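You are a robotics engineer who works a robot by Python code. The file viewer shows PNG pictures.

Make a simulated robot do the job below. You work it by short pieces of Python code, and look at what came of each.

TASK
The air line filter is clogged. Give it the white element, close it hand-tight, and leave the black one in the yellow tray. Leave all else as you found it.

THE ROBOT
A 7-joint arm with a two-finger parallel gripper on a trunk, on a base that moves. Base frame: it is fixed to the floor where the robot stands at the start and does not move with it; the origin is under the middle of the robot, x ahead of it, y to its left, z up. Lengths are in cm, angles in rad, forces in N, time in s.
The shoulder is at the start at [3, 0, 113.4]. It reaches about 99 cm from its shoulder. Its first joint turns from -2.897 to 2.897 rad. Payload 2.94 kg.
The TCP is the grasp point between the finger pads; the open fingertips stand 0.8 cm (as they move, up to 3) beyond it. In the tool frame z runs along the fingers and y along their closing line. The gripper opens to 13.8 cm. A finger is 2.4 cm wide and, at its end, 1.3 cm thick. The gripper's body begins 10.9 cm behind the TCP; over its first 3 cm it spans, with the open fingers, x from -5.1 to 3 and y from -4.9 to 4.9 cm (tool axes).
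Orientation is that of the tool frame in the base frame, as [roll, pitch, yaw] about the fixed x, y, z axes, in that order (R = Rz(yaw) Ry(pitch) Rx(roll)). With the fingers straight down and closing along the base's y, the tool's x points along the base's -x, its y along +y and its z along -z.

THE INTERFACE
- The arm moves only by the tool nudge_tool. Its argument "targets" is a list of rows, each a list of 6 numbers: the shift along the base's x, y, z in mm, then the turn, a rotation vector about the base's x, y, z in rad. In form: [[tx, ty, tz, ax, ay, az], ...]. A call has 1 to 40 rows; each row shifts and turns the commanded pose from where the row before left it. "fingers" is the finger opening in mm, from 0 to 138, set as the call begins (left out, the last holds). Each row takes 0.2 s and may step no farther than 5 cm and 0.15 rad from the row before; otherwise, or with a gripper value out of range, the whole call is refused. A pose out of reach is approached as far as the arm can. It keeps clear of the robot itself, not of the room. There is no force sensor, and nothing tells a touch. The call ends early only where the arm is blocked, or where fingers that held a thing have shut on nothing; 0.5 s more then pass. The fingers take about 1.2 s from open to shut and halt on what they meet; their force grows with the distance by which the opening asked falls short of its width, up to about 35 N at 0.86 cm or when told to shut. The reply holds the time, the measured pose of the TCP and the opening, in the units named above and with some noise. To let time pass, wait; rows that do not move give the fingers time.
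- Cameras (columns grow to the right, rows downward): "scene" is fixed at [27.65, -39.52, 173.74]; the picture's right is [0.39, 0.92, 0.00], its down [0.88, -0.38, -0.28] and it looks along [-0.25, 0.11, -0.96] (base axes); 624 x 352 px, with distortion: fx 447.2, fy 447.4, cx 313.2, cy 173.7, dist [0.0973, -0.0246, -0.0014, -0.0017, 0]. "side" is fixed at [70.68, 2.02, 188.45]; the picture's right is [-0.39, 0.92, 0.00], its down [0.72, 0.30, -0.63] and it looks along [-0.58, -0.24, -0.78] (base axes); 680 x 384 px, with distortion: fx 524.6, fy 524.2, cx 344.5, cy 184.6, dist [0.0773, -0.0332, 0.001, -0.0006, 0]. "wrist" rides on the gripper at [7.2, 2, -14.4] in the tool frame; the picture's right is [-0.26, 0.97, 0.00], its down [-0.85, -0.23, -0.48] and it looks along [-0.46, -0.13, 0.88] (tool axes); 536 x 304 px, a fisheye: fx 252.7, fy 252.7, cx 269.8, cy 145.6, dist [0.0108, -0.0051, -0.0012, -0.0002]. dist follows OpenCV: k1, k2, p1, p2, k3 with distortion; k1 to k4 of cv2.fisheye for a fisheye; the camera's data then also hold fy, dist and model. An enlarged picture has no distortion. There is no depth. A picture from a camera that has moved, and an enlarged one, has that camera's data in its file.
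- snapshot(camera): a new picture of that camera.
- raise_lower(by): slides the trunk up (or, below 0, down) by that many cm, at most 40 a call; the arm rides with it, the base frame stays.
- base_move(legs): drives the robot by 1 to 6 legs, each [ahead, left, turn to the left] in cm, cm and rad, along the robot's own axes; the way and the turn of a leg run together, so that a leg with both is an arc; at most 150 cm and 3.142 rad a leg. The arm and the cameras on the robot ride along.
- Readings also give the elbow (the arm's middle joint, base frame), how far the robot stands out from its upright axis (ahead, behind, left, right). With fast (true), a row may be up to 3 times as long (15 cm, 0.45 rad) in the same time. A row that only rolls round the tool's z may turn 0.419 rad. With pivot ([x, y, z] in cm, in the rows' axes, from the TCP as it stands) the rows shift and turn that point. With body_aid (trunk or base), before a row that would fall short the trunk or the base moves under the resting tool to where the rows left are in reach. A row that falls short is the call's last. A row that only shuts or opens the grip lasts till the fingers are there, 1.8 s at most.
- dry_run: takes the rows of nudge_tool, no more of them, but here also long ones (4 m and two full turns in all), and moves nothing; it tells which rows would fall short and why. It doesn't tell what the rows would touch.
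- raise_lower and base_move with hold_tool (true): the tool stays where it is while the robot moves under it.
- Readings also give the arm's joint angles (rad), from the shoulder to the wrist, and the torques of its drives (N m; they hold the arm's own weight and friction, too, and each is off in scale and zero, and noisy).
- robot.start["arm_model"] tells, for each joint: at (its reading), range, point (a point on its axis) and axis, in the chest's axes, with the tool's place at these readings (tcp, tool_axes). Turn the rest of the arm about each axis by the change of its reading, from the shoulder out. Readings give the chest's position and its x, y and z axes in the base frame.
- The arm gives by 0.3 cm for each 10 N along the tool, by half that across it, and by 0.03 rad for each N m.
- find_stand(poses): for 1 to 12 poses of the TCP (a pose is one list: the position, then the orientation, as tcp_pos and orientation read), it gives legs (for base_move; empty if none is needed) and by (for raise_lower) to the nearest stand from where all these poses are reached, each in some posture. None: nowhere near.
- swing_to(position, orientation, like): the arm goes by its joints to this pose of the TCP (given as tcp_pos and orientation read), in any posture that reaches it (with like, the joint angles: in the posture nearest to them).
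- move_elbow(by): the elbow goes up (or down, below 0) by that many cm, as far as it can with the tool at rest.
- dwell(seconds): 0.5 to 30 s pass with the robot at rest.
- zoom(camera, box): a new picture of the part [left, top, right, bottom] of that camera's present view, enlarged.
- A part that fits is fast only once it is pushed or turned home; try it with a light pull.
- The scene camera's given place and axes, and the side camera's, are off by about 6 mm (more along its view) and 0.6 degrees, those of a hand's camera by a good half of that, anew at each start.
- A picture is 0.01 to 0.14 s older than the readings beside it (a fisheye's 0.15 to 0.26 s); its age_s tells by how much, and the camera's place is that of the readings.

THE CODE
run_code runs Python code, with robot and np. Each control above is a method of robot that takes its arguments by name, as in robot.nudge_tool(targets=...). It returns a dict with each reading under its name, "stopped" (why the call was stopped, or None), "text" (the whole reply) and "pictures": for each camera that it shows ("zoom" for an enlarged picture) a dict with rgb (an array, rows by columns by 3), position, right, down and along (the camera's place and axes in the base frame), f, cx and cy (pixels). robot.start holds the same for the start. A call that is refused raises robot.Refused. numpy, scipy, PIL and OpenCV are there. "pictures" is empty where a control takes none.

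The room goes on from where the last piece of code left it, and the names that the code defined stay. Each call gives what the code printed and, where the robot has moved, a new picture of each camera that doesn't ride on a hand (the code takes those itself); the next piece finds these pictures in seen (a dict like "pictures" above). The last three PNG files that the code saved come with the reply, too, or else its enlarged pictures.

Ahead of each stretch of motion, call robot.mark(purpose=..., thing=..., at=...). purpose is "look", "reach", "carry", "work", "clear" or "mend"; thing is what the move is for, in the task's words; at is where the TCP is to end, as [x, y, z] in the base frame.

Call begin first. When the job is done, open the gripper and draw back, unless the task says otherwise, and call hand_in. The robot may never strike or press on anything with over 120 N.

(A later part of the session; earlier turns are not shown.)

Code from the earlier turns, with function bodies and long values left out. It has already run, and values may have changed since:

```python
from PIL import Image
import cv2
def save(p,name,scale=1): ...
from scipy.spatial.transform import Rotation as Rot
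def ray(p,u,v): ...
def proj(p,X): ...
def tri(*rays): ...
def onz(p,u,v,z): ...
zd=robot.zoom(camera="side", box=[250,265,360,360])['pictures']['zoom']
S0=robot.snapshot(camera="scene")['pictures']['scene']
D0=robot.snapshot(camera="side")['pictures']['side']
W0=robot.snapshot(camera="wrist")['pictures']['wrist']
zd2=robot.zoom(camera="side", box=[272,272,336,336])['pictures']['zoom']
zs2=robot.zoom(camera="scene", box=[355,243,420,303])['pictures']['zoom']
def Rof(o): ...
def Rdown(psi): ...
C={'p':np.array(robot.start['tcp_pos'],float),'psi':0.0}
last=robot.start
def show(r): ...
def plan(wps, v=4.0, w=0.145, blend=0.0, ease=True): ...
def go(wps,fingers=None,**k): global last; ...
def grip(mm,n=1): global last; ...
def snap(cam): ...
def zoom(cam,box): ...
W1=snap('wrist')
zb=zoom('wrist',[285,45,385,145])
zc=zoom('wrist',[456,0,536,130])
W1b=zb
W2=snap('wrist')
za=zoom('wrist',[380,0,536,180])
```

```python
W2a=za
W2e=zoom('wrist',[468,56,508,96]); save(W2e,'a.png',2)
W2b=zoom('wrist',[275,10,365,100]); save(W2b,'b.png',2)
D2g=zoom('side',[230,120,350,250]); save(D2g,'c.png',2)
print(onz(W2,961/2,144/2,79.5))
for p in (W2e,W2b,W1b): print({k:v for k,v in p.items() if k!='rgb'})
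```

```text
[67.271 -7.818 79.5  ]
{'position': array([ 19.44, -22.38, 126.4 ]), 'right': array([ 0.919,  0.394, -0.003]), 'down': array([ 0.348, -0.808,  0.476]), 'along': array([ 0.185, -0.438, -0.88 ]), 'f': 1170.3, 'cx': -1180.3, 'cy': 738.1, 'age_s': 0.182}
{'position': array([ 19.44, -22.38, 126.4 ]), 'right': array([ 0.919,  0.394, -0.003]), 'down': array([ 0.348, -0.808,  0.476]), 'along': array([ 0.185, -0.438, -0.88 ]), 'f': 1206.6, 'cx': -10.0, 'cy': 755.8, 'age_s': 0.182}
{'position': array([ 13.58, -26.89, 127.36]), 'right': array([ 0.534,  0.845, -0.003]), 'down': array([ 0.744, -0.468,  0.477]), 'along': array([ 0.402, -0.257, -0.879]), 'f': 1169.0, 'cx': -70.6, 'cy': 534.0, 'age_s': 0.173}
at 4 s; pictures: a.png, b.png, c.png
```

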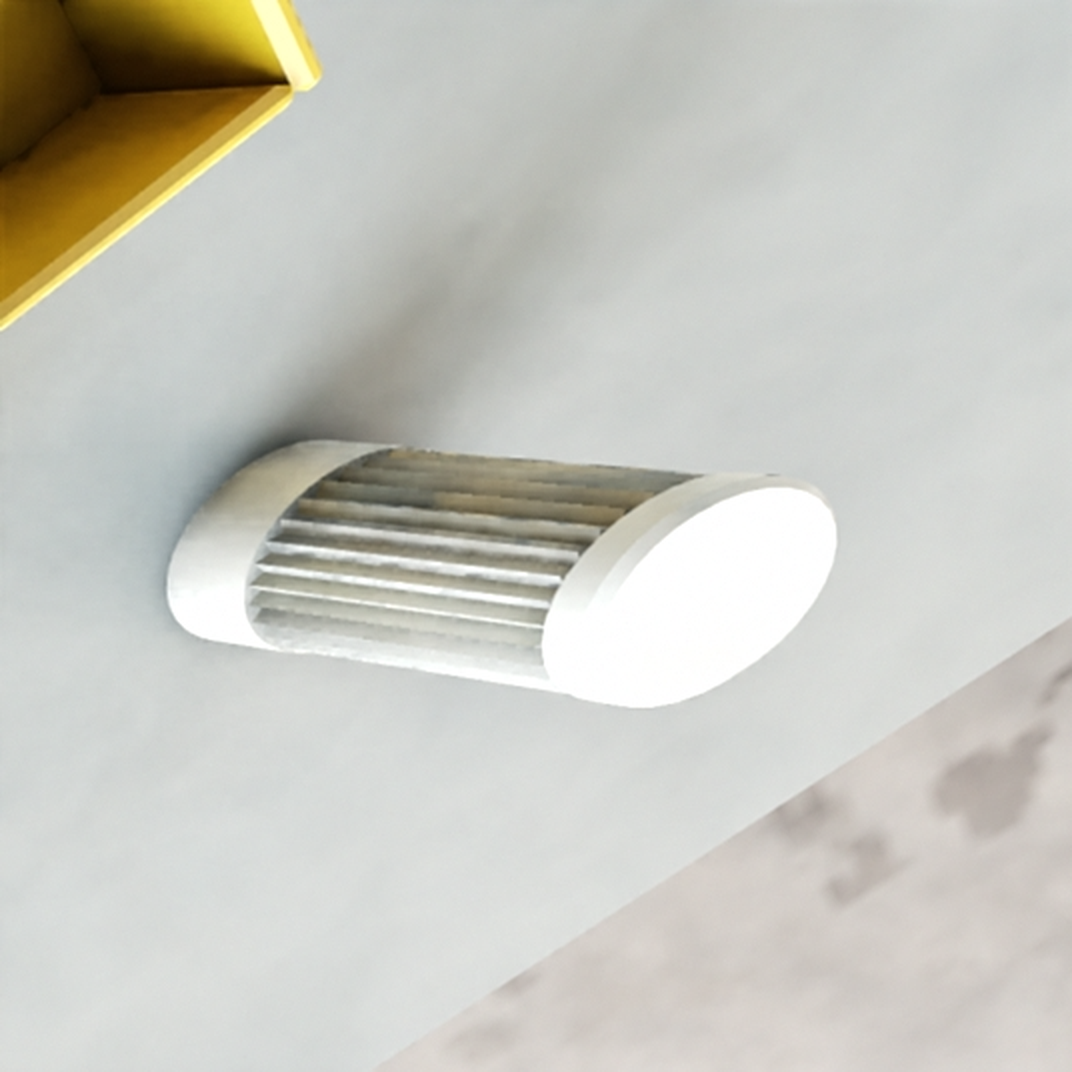

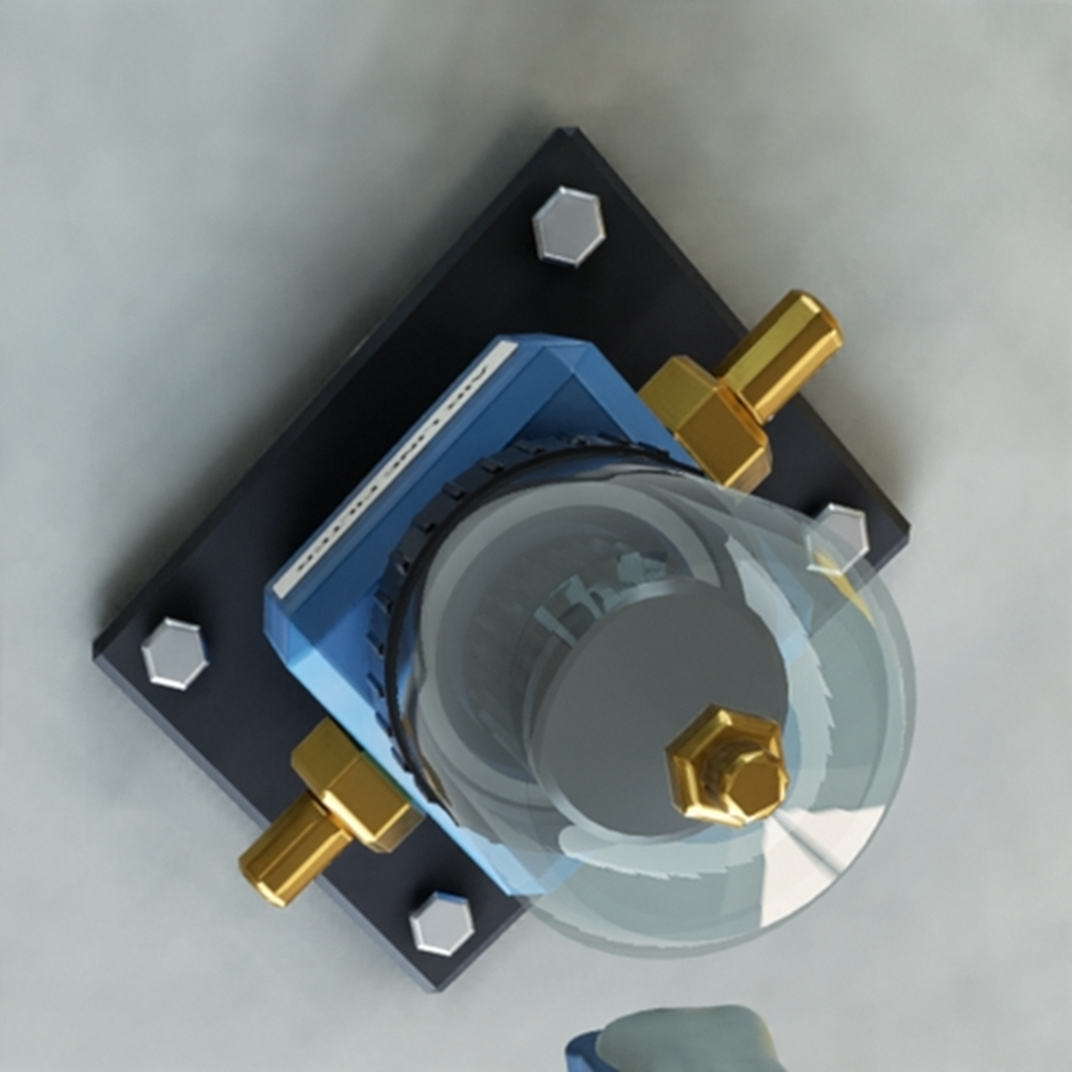

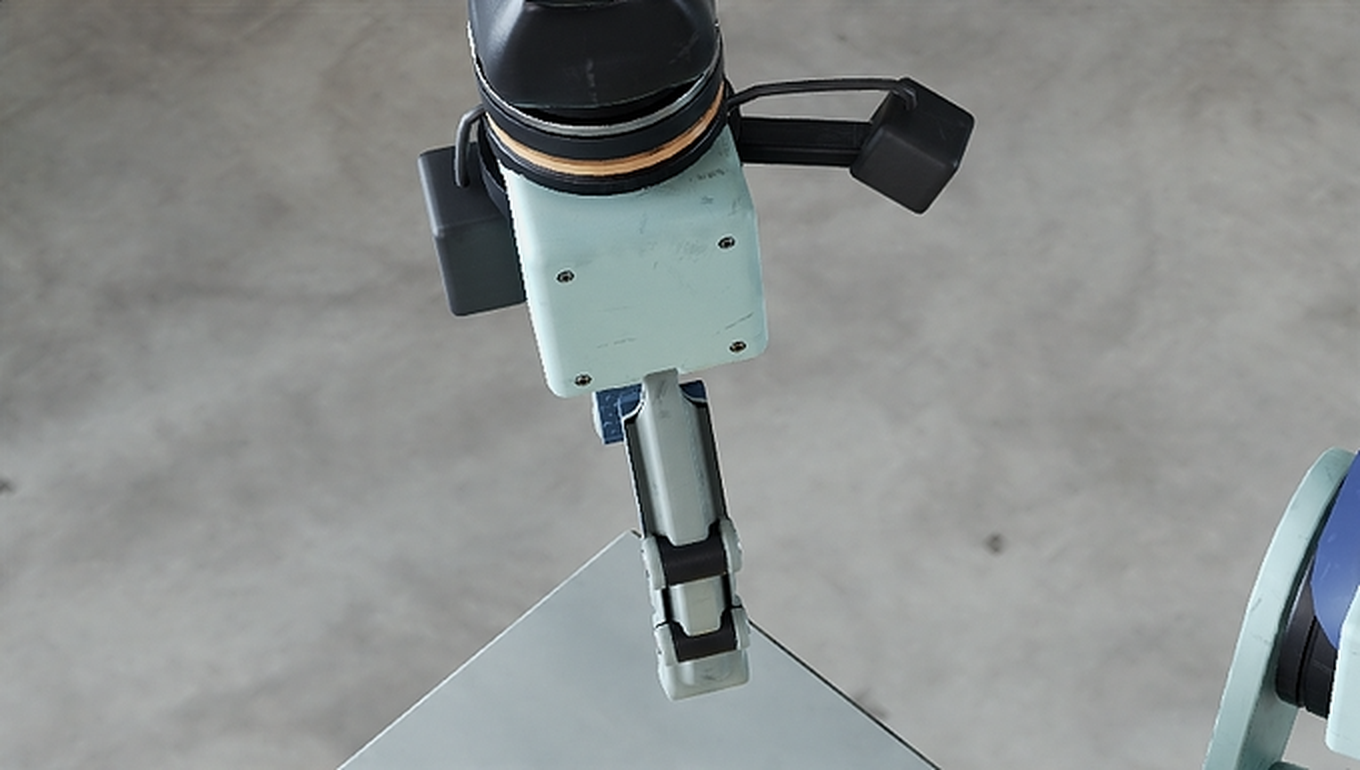

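```python
from scipy.optimize import least_squares
OBS=[]  # (camname, pic, posekey, point, u, v, sigma_px)
def add(cam,p,key,s,pts,sig=1.0):
    for n,(u,v) in pts.items(): OBS.append((cam,p,key,n,(u+.5)/s-.5,(v+.5)/s-.5,sig))
add('scene',zs2,None,1.5,dict(B1=(202,141),B2=(590,115),B3=(231,451),B4=(624,424),tip=(545,240)))
add('side',zd2,None,1.5,dict(B3=(292,396),B2=(763,429),tip=(484,89)))
add('side',zd,None,1,dict(B4=(358,315)))
add('wrist',W1b,'w1',2,dict(B1=(194,395),B2=(673,286),B3=(247,734),tip=(702,832)))
add('wrist',W2b,'w2',2,dict(B1=(174,653),B2=(569,227),B3=(442,923),B4=(836,538),tip=(755,783)))
add('scene',S0,None,1,dict(TC=(251,201)))
add('side',D0,None,2,dict(TC=(563,420),TF=(150,762)))
add('wrist',W0,'w0',2,dict(TC=(574,308),B1=(727,412),B2=(785,415)))
add('wrist',W1,'w1',2,dict(TC=(355,65),TF=(506,486)))
add('wrist',W2,'w2',2,dict(TC=(328,188),TF=(688,466)))
CAL={k:np.zeros(6) for k in('scene','side','wrist')}
def corr(p,cam,c=None,e=None):
    c=CAL[cam] if c is None else c
    A=np.stack([p['right'],p['down'],p['along']],1)
    q=dict(p); q['position']=p['position']+A@c[:3]; A=A@Rot.from_rotvec(c[3:]).as_matrix()
    if e is not None:
        q['position']=q['position']+e[:3]; A=Rot.from_rotvec(e[3:]).as_matrix()@A
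    q['right'],q['down'],q['along']=A.T; return q
PT={}
def BA(verbose=True):
    names=sorted({o[3] for o in OBS}); keys=sorted({o[2] for o in OBS if o[2]}); cams=['scene','side','wrist']
    X0=[tri(*[ray(corr(o[1],o[0]),o[4],o[5]) for o in OBS if o[3]==n])[0] for n in names]
    x0=np.r_[np.zeros(18+6*len(keys)),np.ravel(X0)]
    def un(x):
        return dict(zip(cams,x[:18].reshape(3,6))),dict(zip(keys,x[18:18+6*len(keys)].reshape(-1,6))),dict(zip(names,x[18+6*len(keys):].reshape(-1,3)))
    def res(x):
        c,e,X=un(x); R=[]
        for cam,p,key,n,u,v,s in OBS:
            R+=list((proj(corr(p,cam,c[cam],e.get(key)),X[n])[0]-[u,v])/s)
        for k in cams:
            m=0.55 if k=='wrist' else 1
            R+=list(c[k]/(m*np.array([.35,.35,.6,.006,.006,.006])))
        for k in keys: R+=list(e[k]/np.array([.04,.04,.04,.0015,.0015,.0015]))
        zb=np.mean([X[b][2] for b in('B1','B2','B3','B4')]); cb=np.mean([X[b] for b in('B1','B2','B3','B4')],0)
        R+=[(X[b][2]-zb)/0.01 for b in('B1','B2','B3','B4')]+list((X['tip'][:2]-cb[:2])/0.02)+[(X['TC'][2]-X['TF'][2])/0.02]
        return np.array(R)
    s=least_squares(res,x0); c,e,X=un(s.x); CAL.update(c); PT.update(X)
    sd=np.sqrt(np.diag(np.linalg.inv(s.jac.T@s.jac))); _,_,SX=un(sd)
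    if verbose:
        print('cost',s.cost,'n',len(s.fun),'max',np.abs(s.fun).max()); 
        for k in cams: print(k,np.round(c[k],4).tolist())
        for n in names: print(n,X[n],SX[n])
    return s
s=BA()
def circ(c,r,n=72):
    t=np.linspace(0,2*np.pi,n); return np.stack([c[0]+r*np.cos(t),c[1]+r*np.sin(t),np.full(n,c[2])],1)
def overlay(p,cam,curves,name,s=2):
    im=np.array(Image.fromarray(p['rgb']).resize((int(p['rgb'].shape[1]*s),int(p['rgb'].shape[0]*s)),Image.LANCZOS))
    q=corr(p,cam); cols=[(255,0,0),(0,255,0),(255,0,255),(255,128,0),(0,255,255),(0,0,255)]
    for i,c in enumerate(curves):
        for u,v in (proj(q,c)+.5)*s-.5:
            if abs(u)<1e4 and abs(v)<1e4: cv2.circle(im,(int(round(u)),int(round(v))),1,cols[i%6],-1)
    Image.fromarray(im).save(name)
F=PT['tip'][:2]; zt=PT['tip'][2]
cv=[circ([*F,zt-2.2],2.8),circ([*F,zt-10.6],3.05),circ([*F,zt-12.2],3.05),circ([*F,zt-4.0],1.65)]
overlay(zd2,'side',cv,'a.png');overlay(W1b,'wrist',cv,'b.png')
```

```text
cost 11.901289084685494 n 99 max 2.0988804610378122
scene [0.2747, -0.1297, 0.0546, -0.0087, 0.0126, -0.0036]
side [0.0395, 0.2872, 0.1292, 0.0009, 0.0023, 0.0039]
wrist [-0.1449, -0.0034, -0.2023, 0.0047, -0.0031, -0.0023]
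B1 [ 24.619 -27.096  83.143] [0.121 0.132 0.389]
B2 [ 27.573 -18.783  83.143] [0.129 0.15  0.389]
B3 [ 31.044 -29.355  83.143] [0.128 0.132 0.389]
B4 [ 33.967 -21.055  83.144] [0.138 0.145 0.389]
TC [  5.053 -42.34   81.533] [0.173 0.171 0.409]
TF [ 57.447 -60.936  81.532] [0.257 0.275 0.409]
tip [ 29.295 -24.069  98.713] [0.123 0.133 0.309]
at 4 s; pictures: a.png, b.png
```

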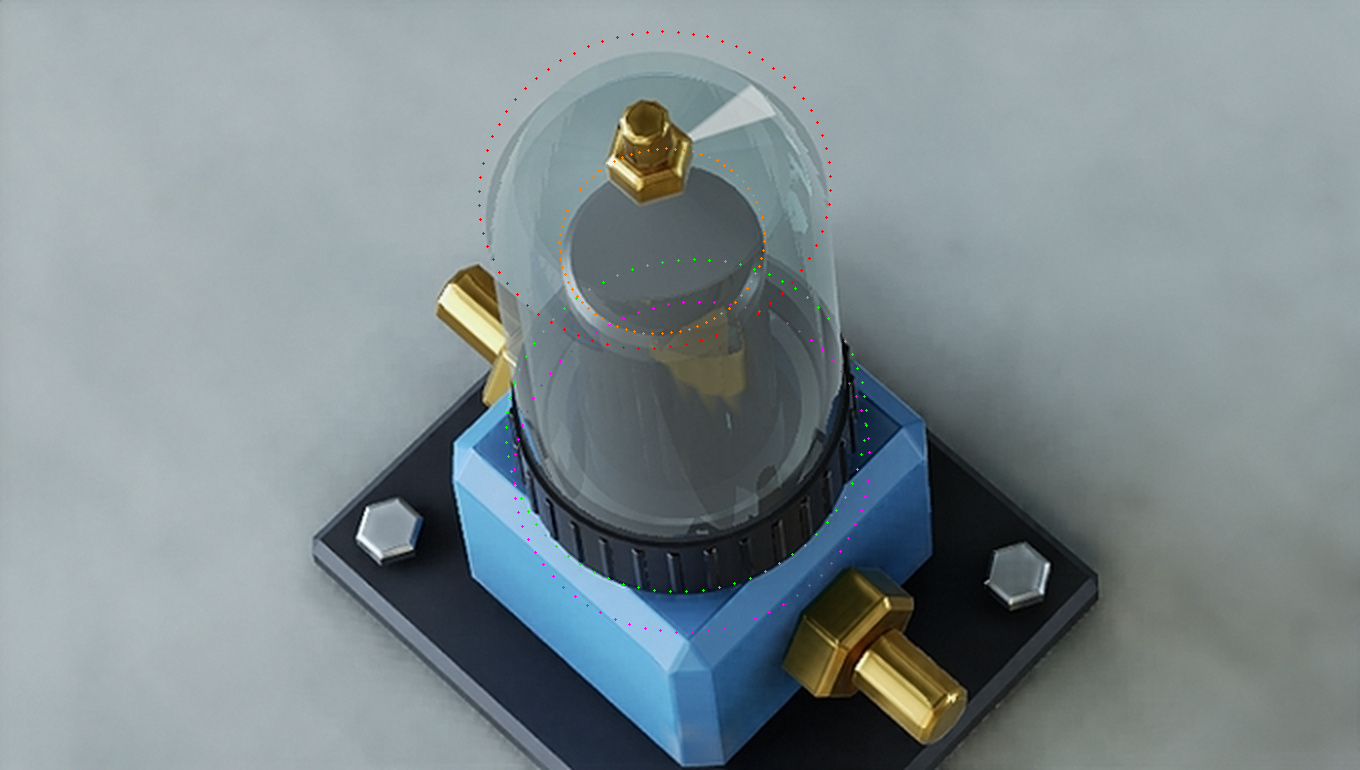

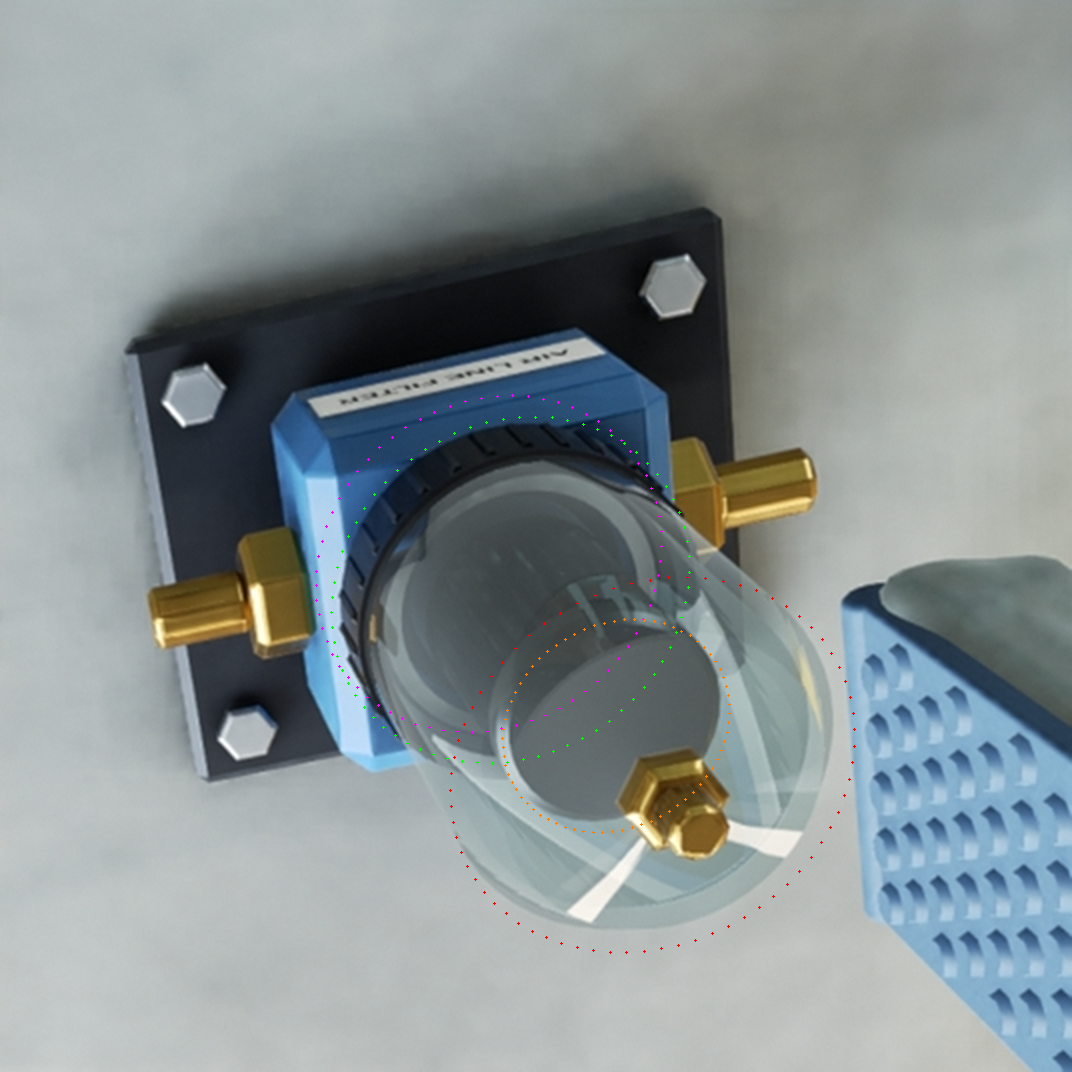

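```python
robot.mark(purpose="reach",thing="air line filter bowl",at=[29.3,-24.07,94])
r=go([(29.3,-24.07,103.5,-3.45)])
W3=snap('wrist'); save(W3,'w.png',2)
def zat(cam,X,h,base=None):
    p=base or snap(cam); u,v=proj(corr(p,cam),X)[0]; H,Wd=p['rgb'].shape[:2]
    hw=h if cam=='wrist' else h*Wd/H
    return zoom(cam,[max(0,u-hw),max(0,v-h),min(Wd,u+hw),min(H,v+h)])
W3b=zat('wrist',[*F,90],62,W3); save(W3b,'a.png',2)
for n in PT: print(n,(proj(corr(W3b,'wrist'),PT[n])[0]+.5)*2-.5,(proj(corr(W3,'wrist'),PT[n])[0]+.5)*2-.5)
D3=zat('side',[*F,97],50); save(D3,'b.png',2)
```

```text
t 8.7 tcp [29.33, -24.11, 103.63] ori [3.139, 0.002, -0.308] open 8.96 stopped None
  q [0.559, 0.063, -0.187, 2.155, 0.012, 0.925, 2.698] tau [-0.04, -10.18, -0.48, -5.62, 0.08, -0.14, -0.01] elbow [7.52, -3.59, 148.97] chest [-0.09, 0.1, 113.45] cmd [ 29.3  -24.07 103.5 ] -3.45
B1 [820.418 611.118] [613.88  181.279]
B2 [348.358 719.236] [495.293 207.402]
B3 [752.158 213.038] [594.83   88.998]
B4 [239.543 343.977] [470.182 118.463]
TC [1915.778  979.858] [851.012 275.455]
TF [ 2589.232 -5319.302] [ 739.478 -323.883]
tip [545.8   805.183] [545.268 228.731]
at 9 s; pictures: scene, side, w.png, a.png, b.png
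```

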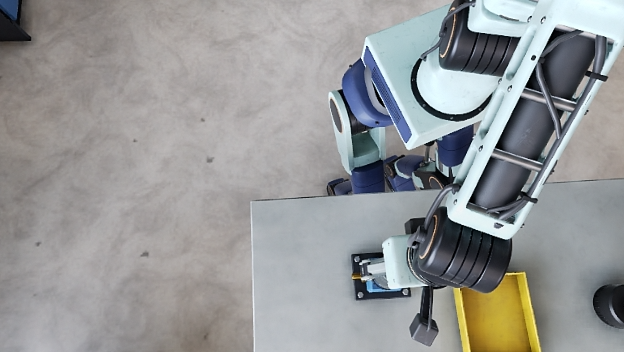

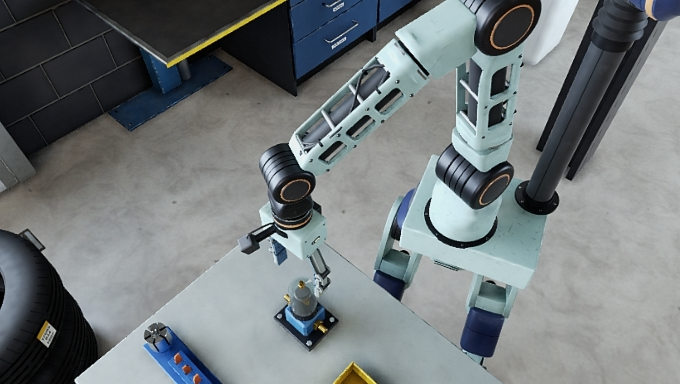

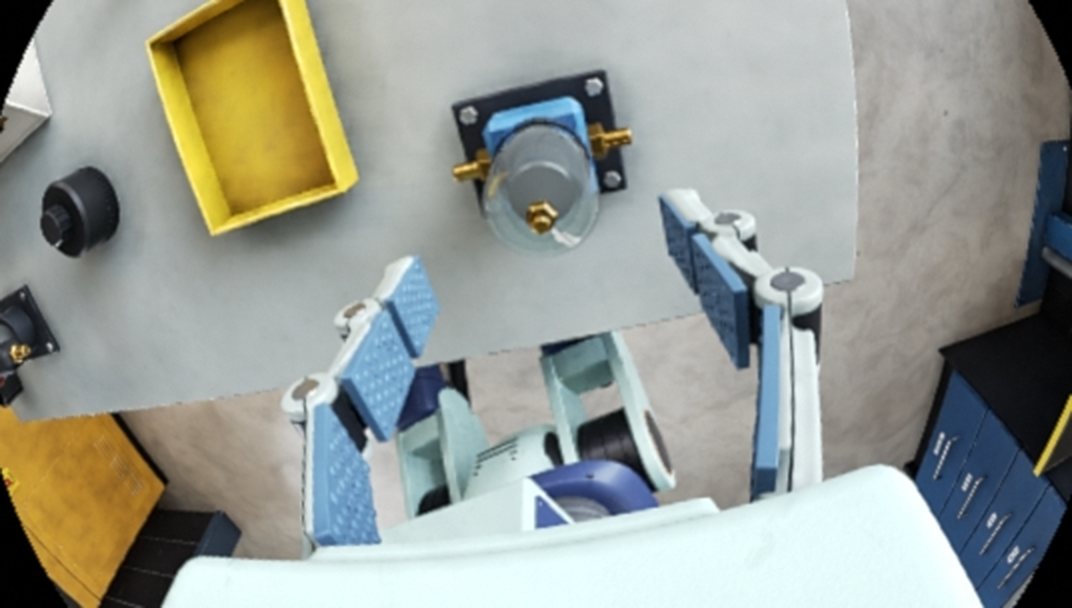

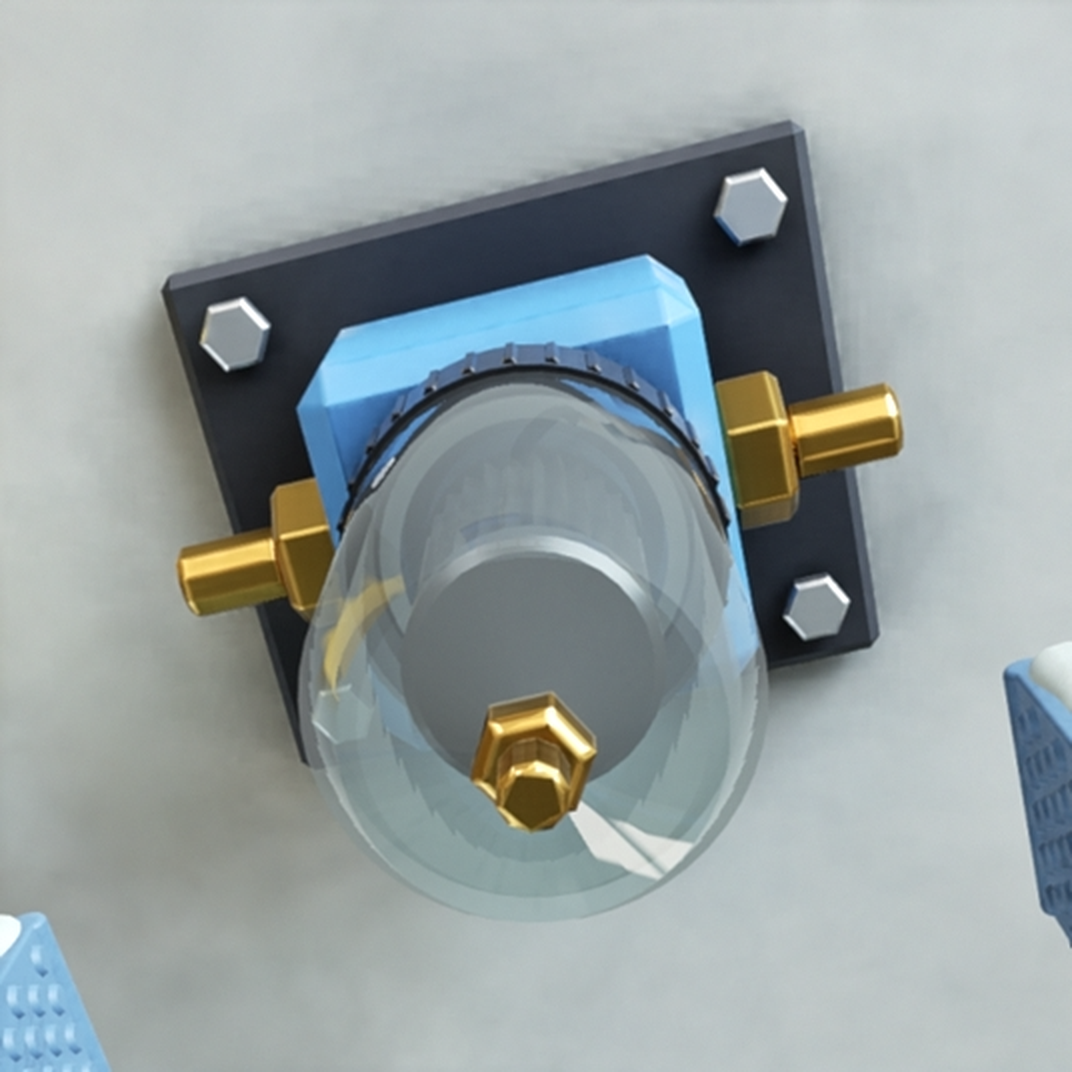

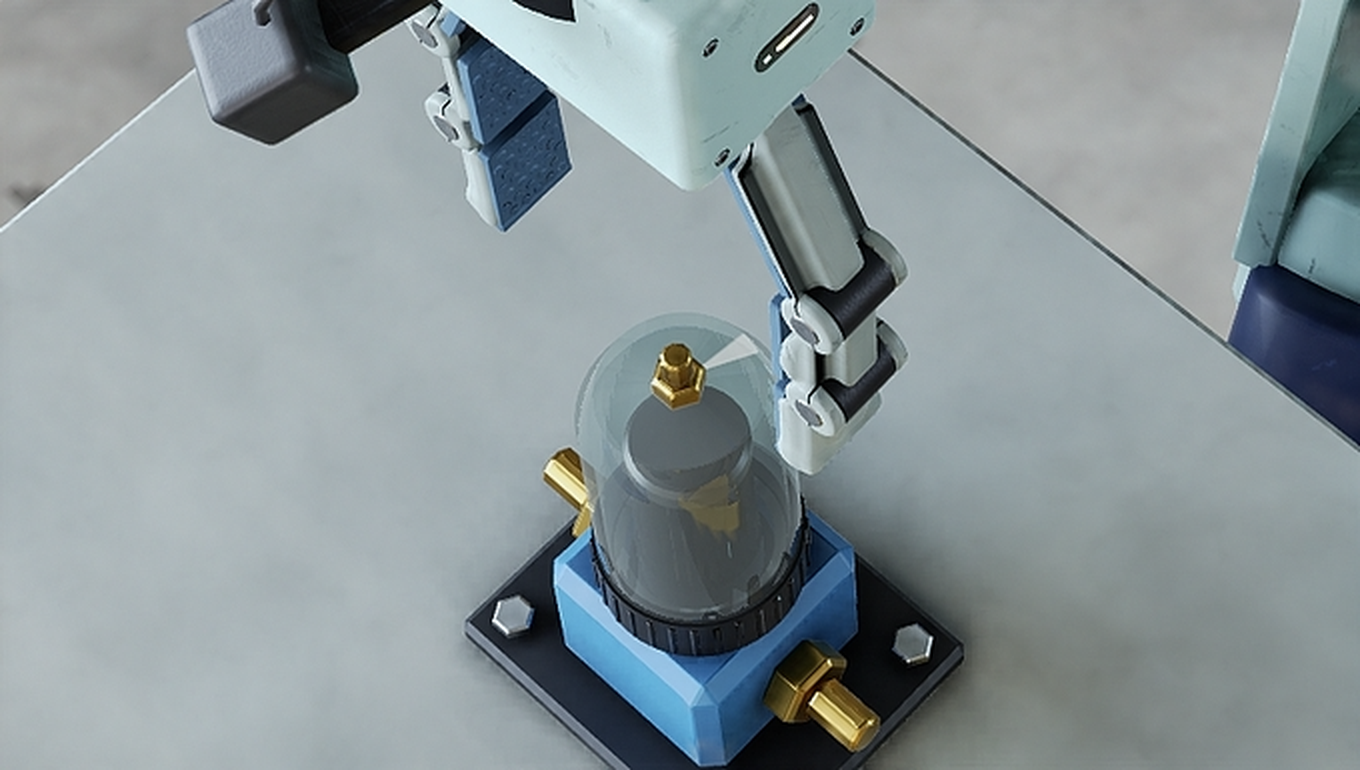

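```python
add('wrist',W3b,'w3',2,dict(B1=(816,607),B3=(750,205),B4=(235,333),tip=(532,797)))
add('wrist',W3,'w3',2,dict(TC=(853,279)))
s=BA()
F=PT['tip'][:2].copy(); zt=PT['tip'][2]
def T(*a): return tri(*[ray(corr(p,cam),(u+.5)/s-.5,(v+.5)/s-.5) for p,cam,s,u,v in a])
def Z(p,cam,s,u,v,z): return onz(corr(p,cam),(u+.5)/s-.5,(v+.5)/s-.5,z)
print('fingertip',T((W3b,'wrist',2,1004,668),(D3,'side',2,503,231)),T((W3b,'wrist',2,1041,908),(D3,'side',2,572,168)))
print('tray near right',T((W3,'wrist',2,343,190),(W2,'wrist',2,759,14)))
print('tray near left',T((W3,'wrist',2,212,235),(W2a,'wrist',2,526,496)))
print('tray far left',T((W3,'wrist',2,147,42),(W2a,'wrist',2,620,698)))
rs=[robot.snapshot(camera='wrist') for i in range(6)]
print(rs[0].keys())
print([x['pictures']['wrist']['position'] for x in rs])
print([x['pictures']['wrist']['along'].round(4).tolist() for x in rs])
```

```text
cost 16.48307110144217 n 115 max 2.0447417616773103
scene [0.351, -0.1232, -0.0046, -0.009, 0.0123, -0.002]
side [0.017, 0.3221, 0.0798, 0.0006, 0.0026, 0.0051]
wrist [-0.0203, 0.0212, -0.1505, 0.0045, -0.0045, -0.0037]
B1 [ 24.684 -27.089  83.114] [0.046 0.044 0.359]
B2 [ 27.646 -18.783  83.113] [0.052 0.064 0.359]
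B3 [ 31.111 -29.363  83.113] [0.051 0.046 0.36 ]
B4 [ 34.051 -21.065  83.113] [0.062 0.061 0.359]
TC [  5.083 -42.294  81.699] [0.135 0.121 0.378]
TF [ 57.471 -60.864  81.698] [0.218 0.245 0.378]
tip [ 29.368 -24.059  98.715] [0.043 0.044 0.29 ]
fingertip (array([ 28.965, -28.741, 101.16 ]), [0.05, 0.05]) (array([ 26.708, -27.983, 101.179]), [0.06, 0.06])
tray near right (array([ 34.86 , -11.146,  84.161]), [0.67, 0.67])
tray near left (array([39.505,  1.077, 85.2  ]), [0.1, 0.1])
tray far left (array([55.482, -4.585, 84.894]), [0.03, 0.03])
dict_keys(['stopped', 'text', 'taken', 'pictures'])
[array([ 35.56, -28.06, 118.06]), array([ 35.56, -28.06, 118.06]), array([ 35.56, -28.06, 118.06]), array([ 35.56, -28.06, 118.06]), array([ 35.56, -28.06, 118.06]), array([ 35.56, -28.06, 118.06])]
[[-0.4019, 0.2571, -0.8789], [-0.4019, 0.2571, -0.8789], [-0.4019, 0.2571, -0.8789], [-0.4019, 0.2571, -0.8789], [-0.4019, 0.2571, -0.8789], [-0.4019, 0.2571, -0.8789]]
at 9 s; pictures: none, as the robot has not moved
```

```python
robot.mark(purpose="reach",thing="air line filter bowl",at=[29.36,-24.05,93.6])
r=go([(29.36,-24.04,93.6,-3.45)],v=3)
W4=snap('wrist'); W4b=zat('wrist',[*F,91],80,W4); save(W4b,'a.png',2)
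r=grip(0)
W5=snap('wrist'); W5b=zat('wrist',[*F,91],80,W4); save(W5b,'b.png',2)
D5=zat('side',[*F,92],40); save(D5,'c.png',2)
```

```text
t 10.2 tcp [29.37, -24.1, 93.69] ori [3.141, 0.001, -0.307] open 8.96 stopped None
  q [0.62, 0.262, -0.131, 2.262, 0.054, 0.621, 2.656] tau [-0.26, -12.7, -0.54, -4.55, -0.01, -0.06, -0.04] elbow [13.05, -7.61, 147.42] chest [-0.09, 0.11, 113.42] cmd [ 29.36 -24.04  93.6 ] -3.45
t 11.4 tcp [29.32, -24.08, 93.69] ori [3.141, 0.001, -0.308] open 5.69 stopped None
  q [0.621, 0.26, -0.131, 2.264, 0.056, 0.62, 2.655] tau [-0.79, -12.14, -0.39, -4.72, 0.03, -0.07, 0.07] elbow [12.81, -7.64, 147.04] chest [-0.09, 0.1, 113.42] cmd [ 29.36 -24.04  93.6 ] -3.45
at 11 s; pictures: scene, side, a.png, b.png, c.png
```

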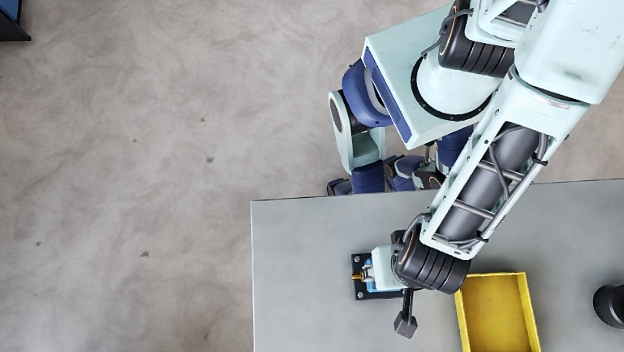

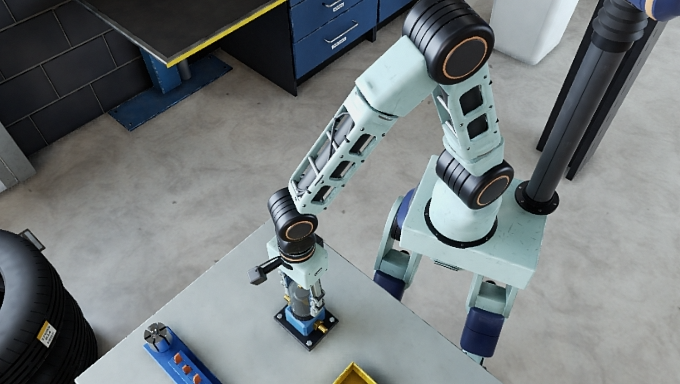

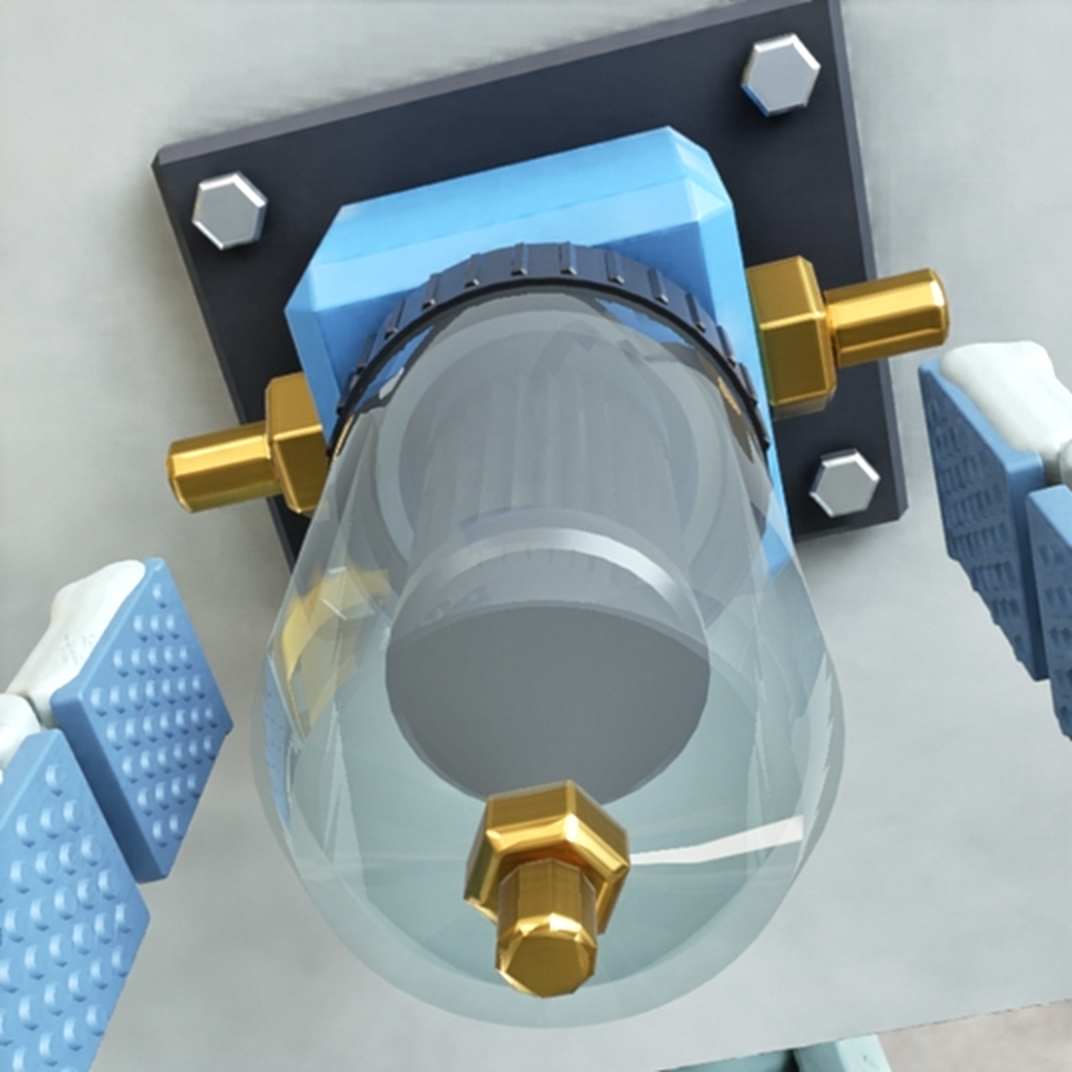

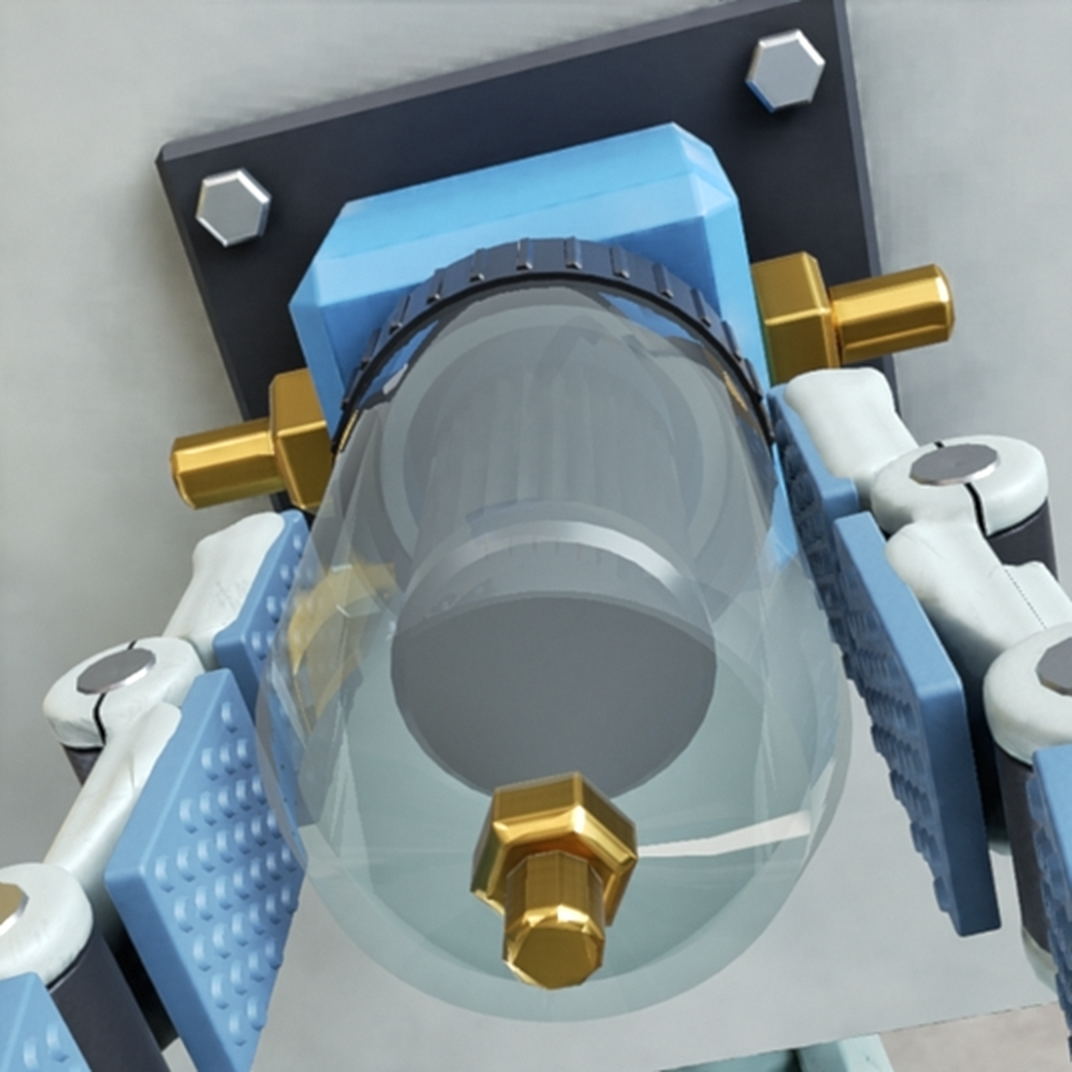

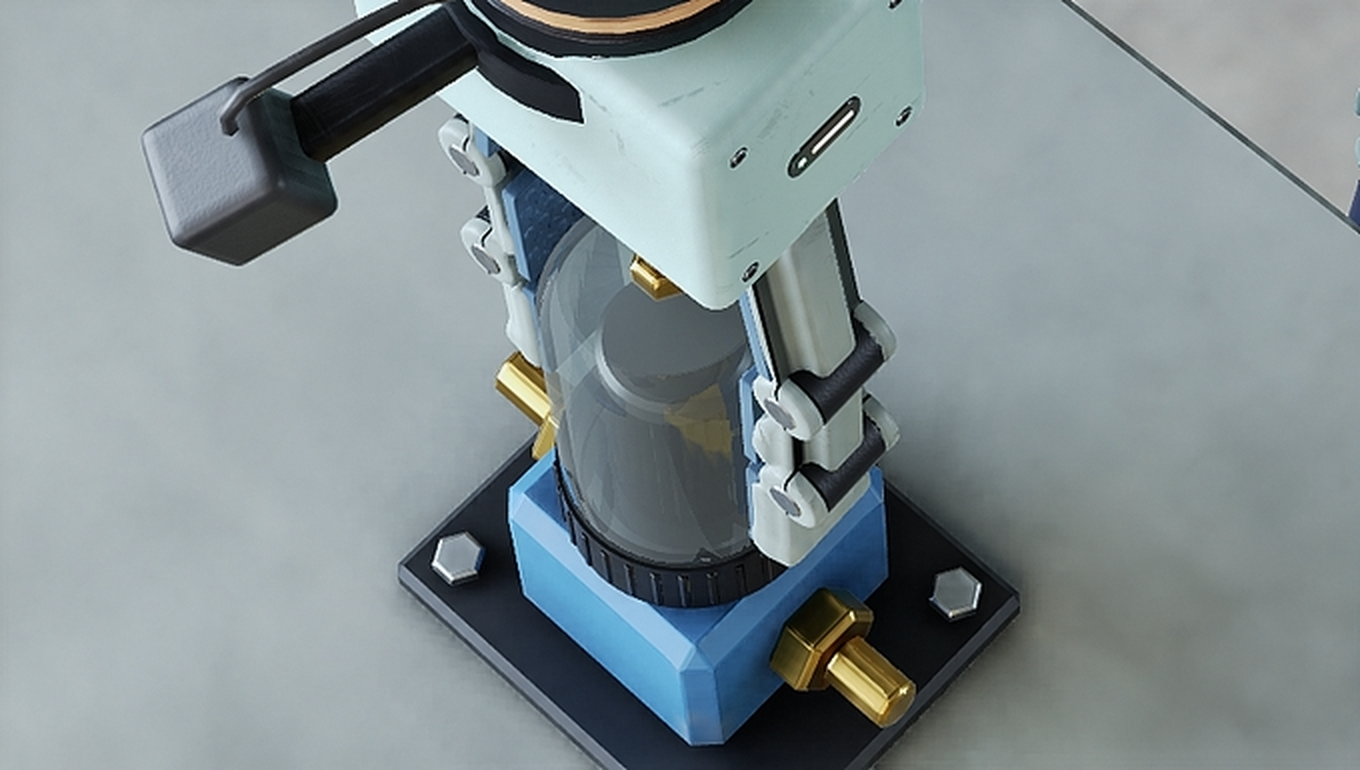

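```python
add('wrist',W4b,'w4',2,dict(B1=(844,483),B3=(781,73),B4=(229,210),tip=(546,955)))
u,v=proj(corr(W4,'wrist'),[*F,91])[0]; BOX=[u-80,max(0,v-80),u+80,v+80]
robot.mark(purpose="work",thing="air line filter bowl",at=[29.36,-24.05,93.9])
r=go([(29.36,-24.04,93.66,-3.45+1.3)])
W6b=zoom('wrist',BOX); save(W6b,'a.png',2)
D6=zat('side',[*F,92],40); save(D6,'c.png',2)
s=BA()
```

```text
t 14.0 tcp [29.41, -24.03, 93.68] ori [3.14, -0.001, 0.996] open 5.69 stopped None
  q [0.808, 0.258, 0.072, 2.264, -0.031, 0.62, 1.435] tau [-1.03, -13.63, 1.51, -4.11, 0.21, 0.52, -0.07] elbow [11.76, -8.78, 147.26] chest [-0.07, 0.06, 113.42] cmd [ 29.36 -24.04  93.66] -2.15
cost 19.195581745984814 n 129 max 1.9484939891800794
scene [0.3386, -0.1202, -0.0506, -0.0093, 0.0117, -0.0022]
side [0.0167, 0.2919, -0.0239, -0.0, 0.0024, 0.0051]
wrist [-0.0337, 0.0175, -0.1017, 0.0046, -0.0051, -0.0038]
B1 [ 24.692 -27.136  82.953] [0.041 0.036 0.31 ]
B2 [ 27.657 -18.807  82.953] [0.046 0.049 0.31 ]
B3 [ 31.132 -29.415  82.953] [0.041 0.039 0.31 ]
B4 [ 34.072 -21.093  82.953] [0.049 0.05  0.31 ]
TC [  5.063 -42.364  81.575] [0.128 0.116 0.354]
TF [ 57.542 -60.972  81.573] [0.201 0.235 0.354]
tip [ 29.381 -24.092  98.616] [0.036 0.035 0.26 ]
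at 14 s; pictures: scene, side, a.png, c.png
```

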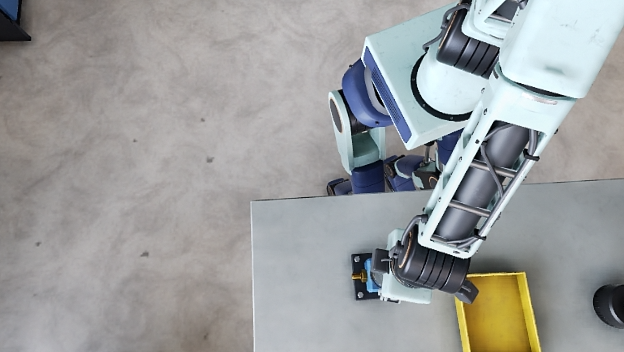

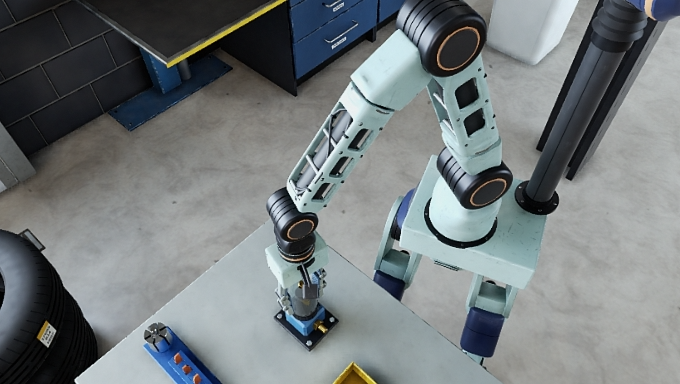

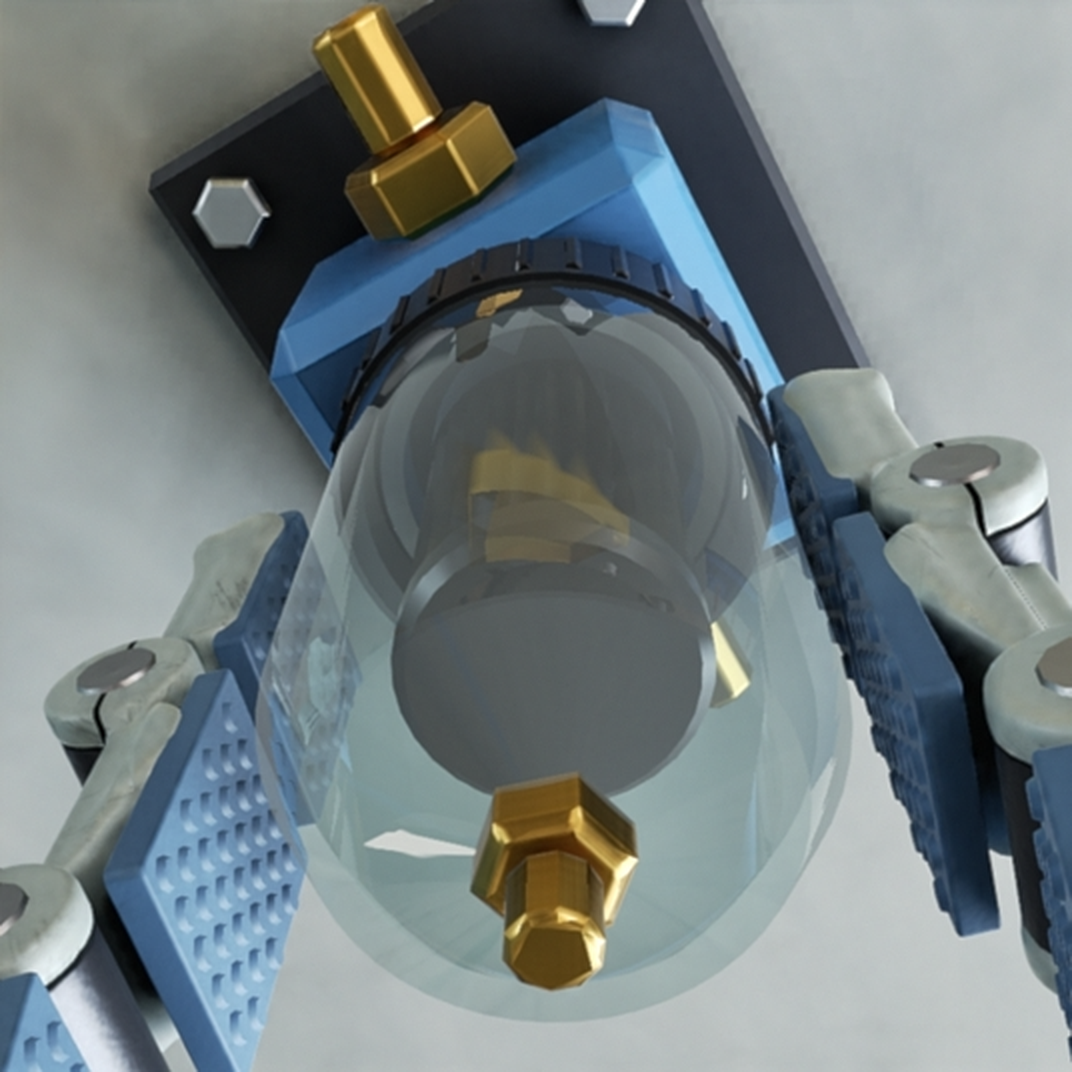

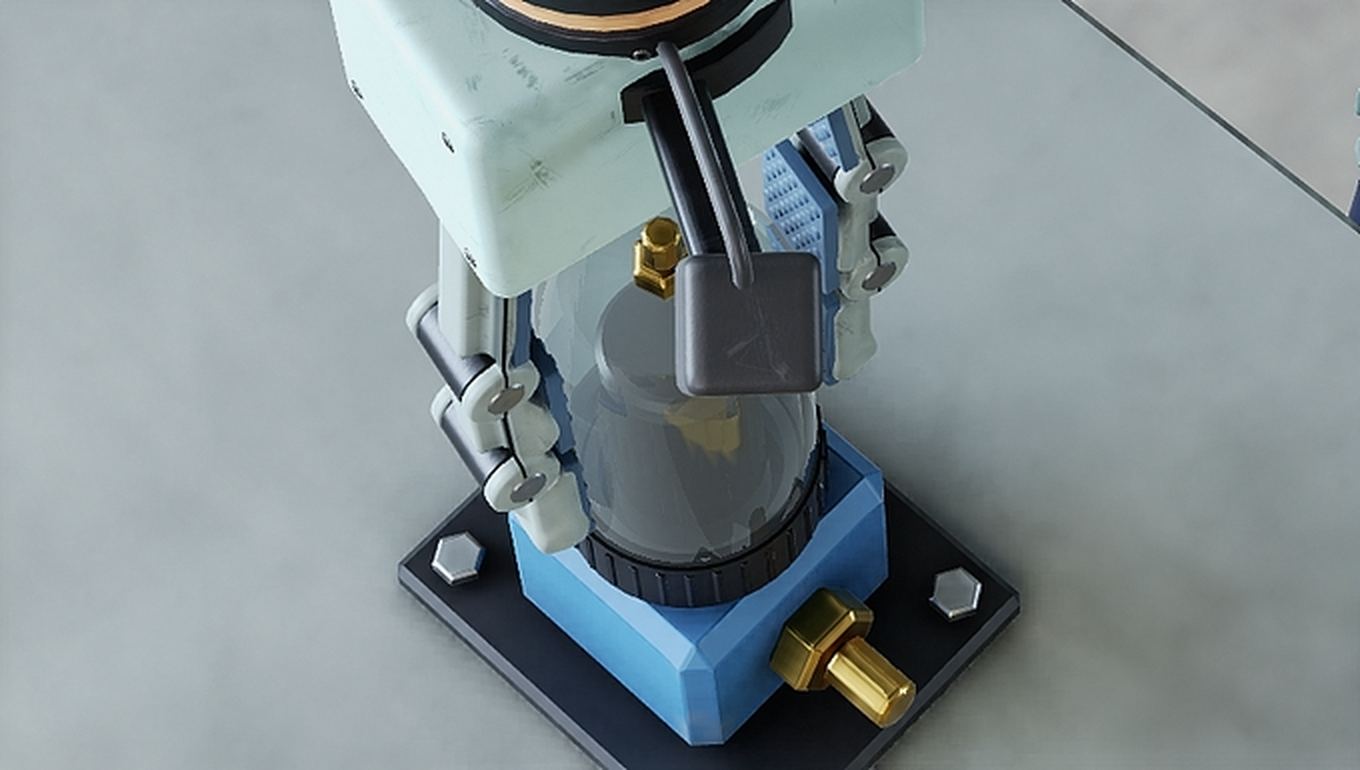

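```python
robot.mark(purpose="work",thing="air line filter bowl",at=[29.38,-24.06,94.0])
r=go([(29.38,-24.06,93.95,-0.05)])
W7b=zoom('wrist',BOX); save(W7b,'a.png',2)
D7=zat('side',[*F,92],40); save(D7,'c.png',2)
```

```text
t 17.4 tcp [29.42, -24.07, 93.82] ori [-3.141, 0.002, 3.089] open 5.69 stopped None
  q [1.197, 0.29, 0.504, 2.264, -0.23, 0.635, -0.471] tau [0.11, -14.67, 2.49, -5.42, 0.03, 0.85, -0.03] elbow [9.39, -11.6, 147.12] chest [-0.06, 0.02, 113.55] cmd [ 29.38 -24.06  93.95] -0.05
at 17 s; pictures: scene, side, a.png, c.png
```

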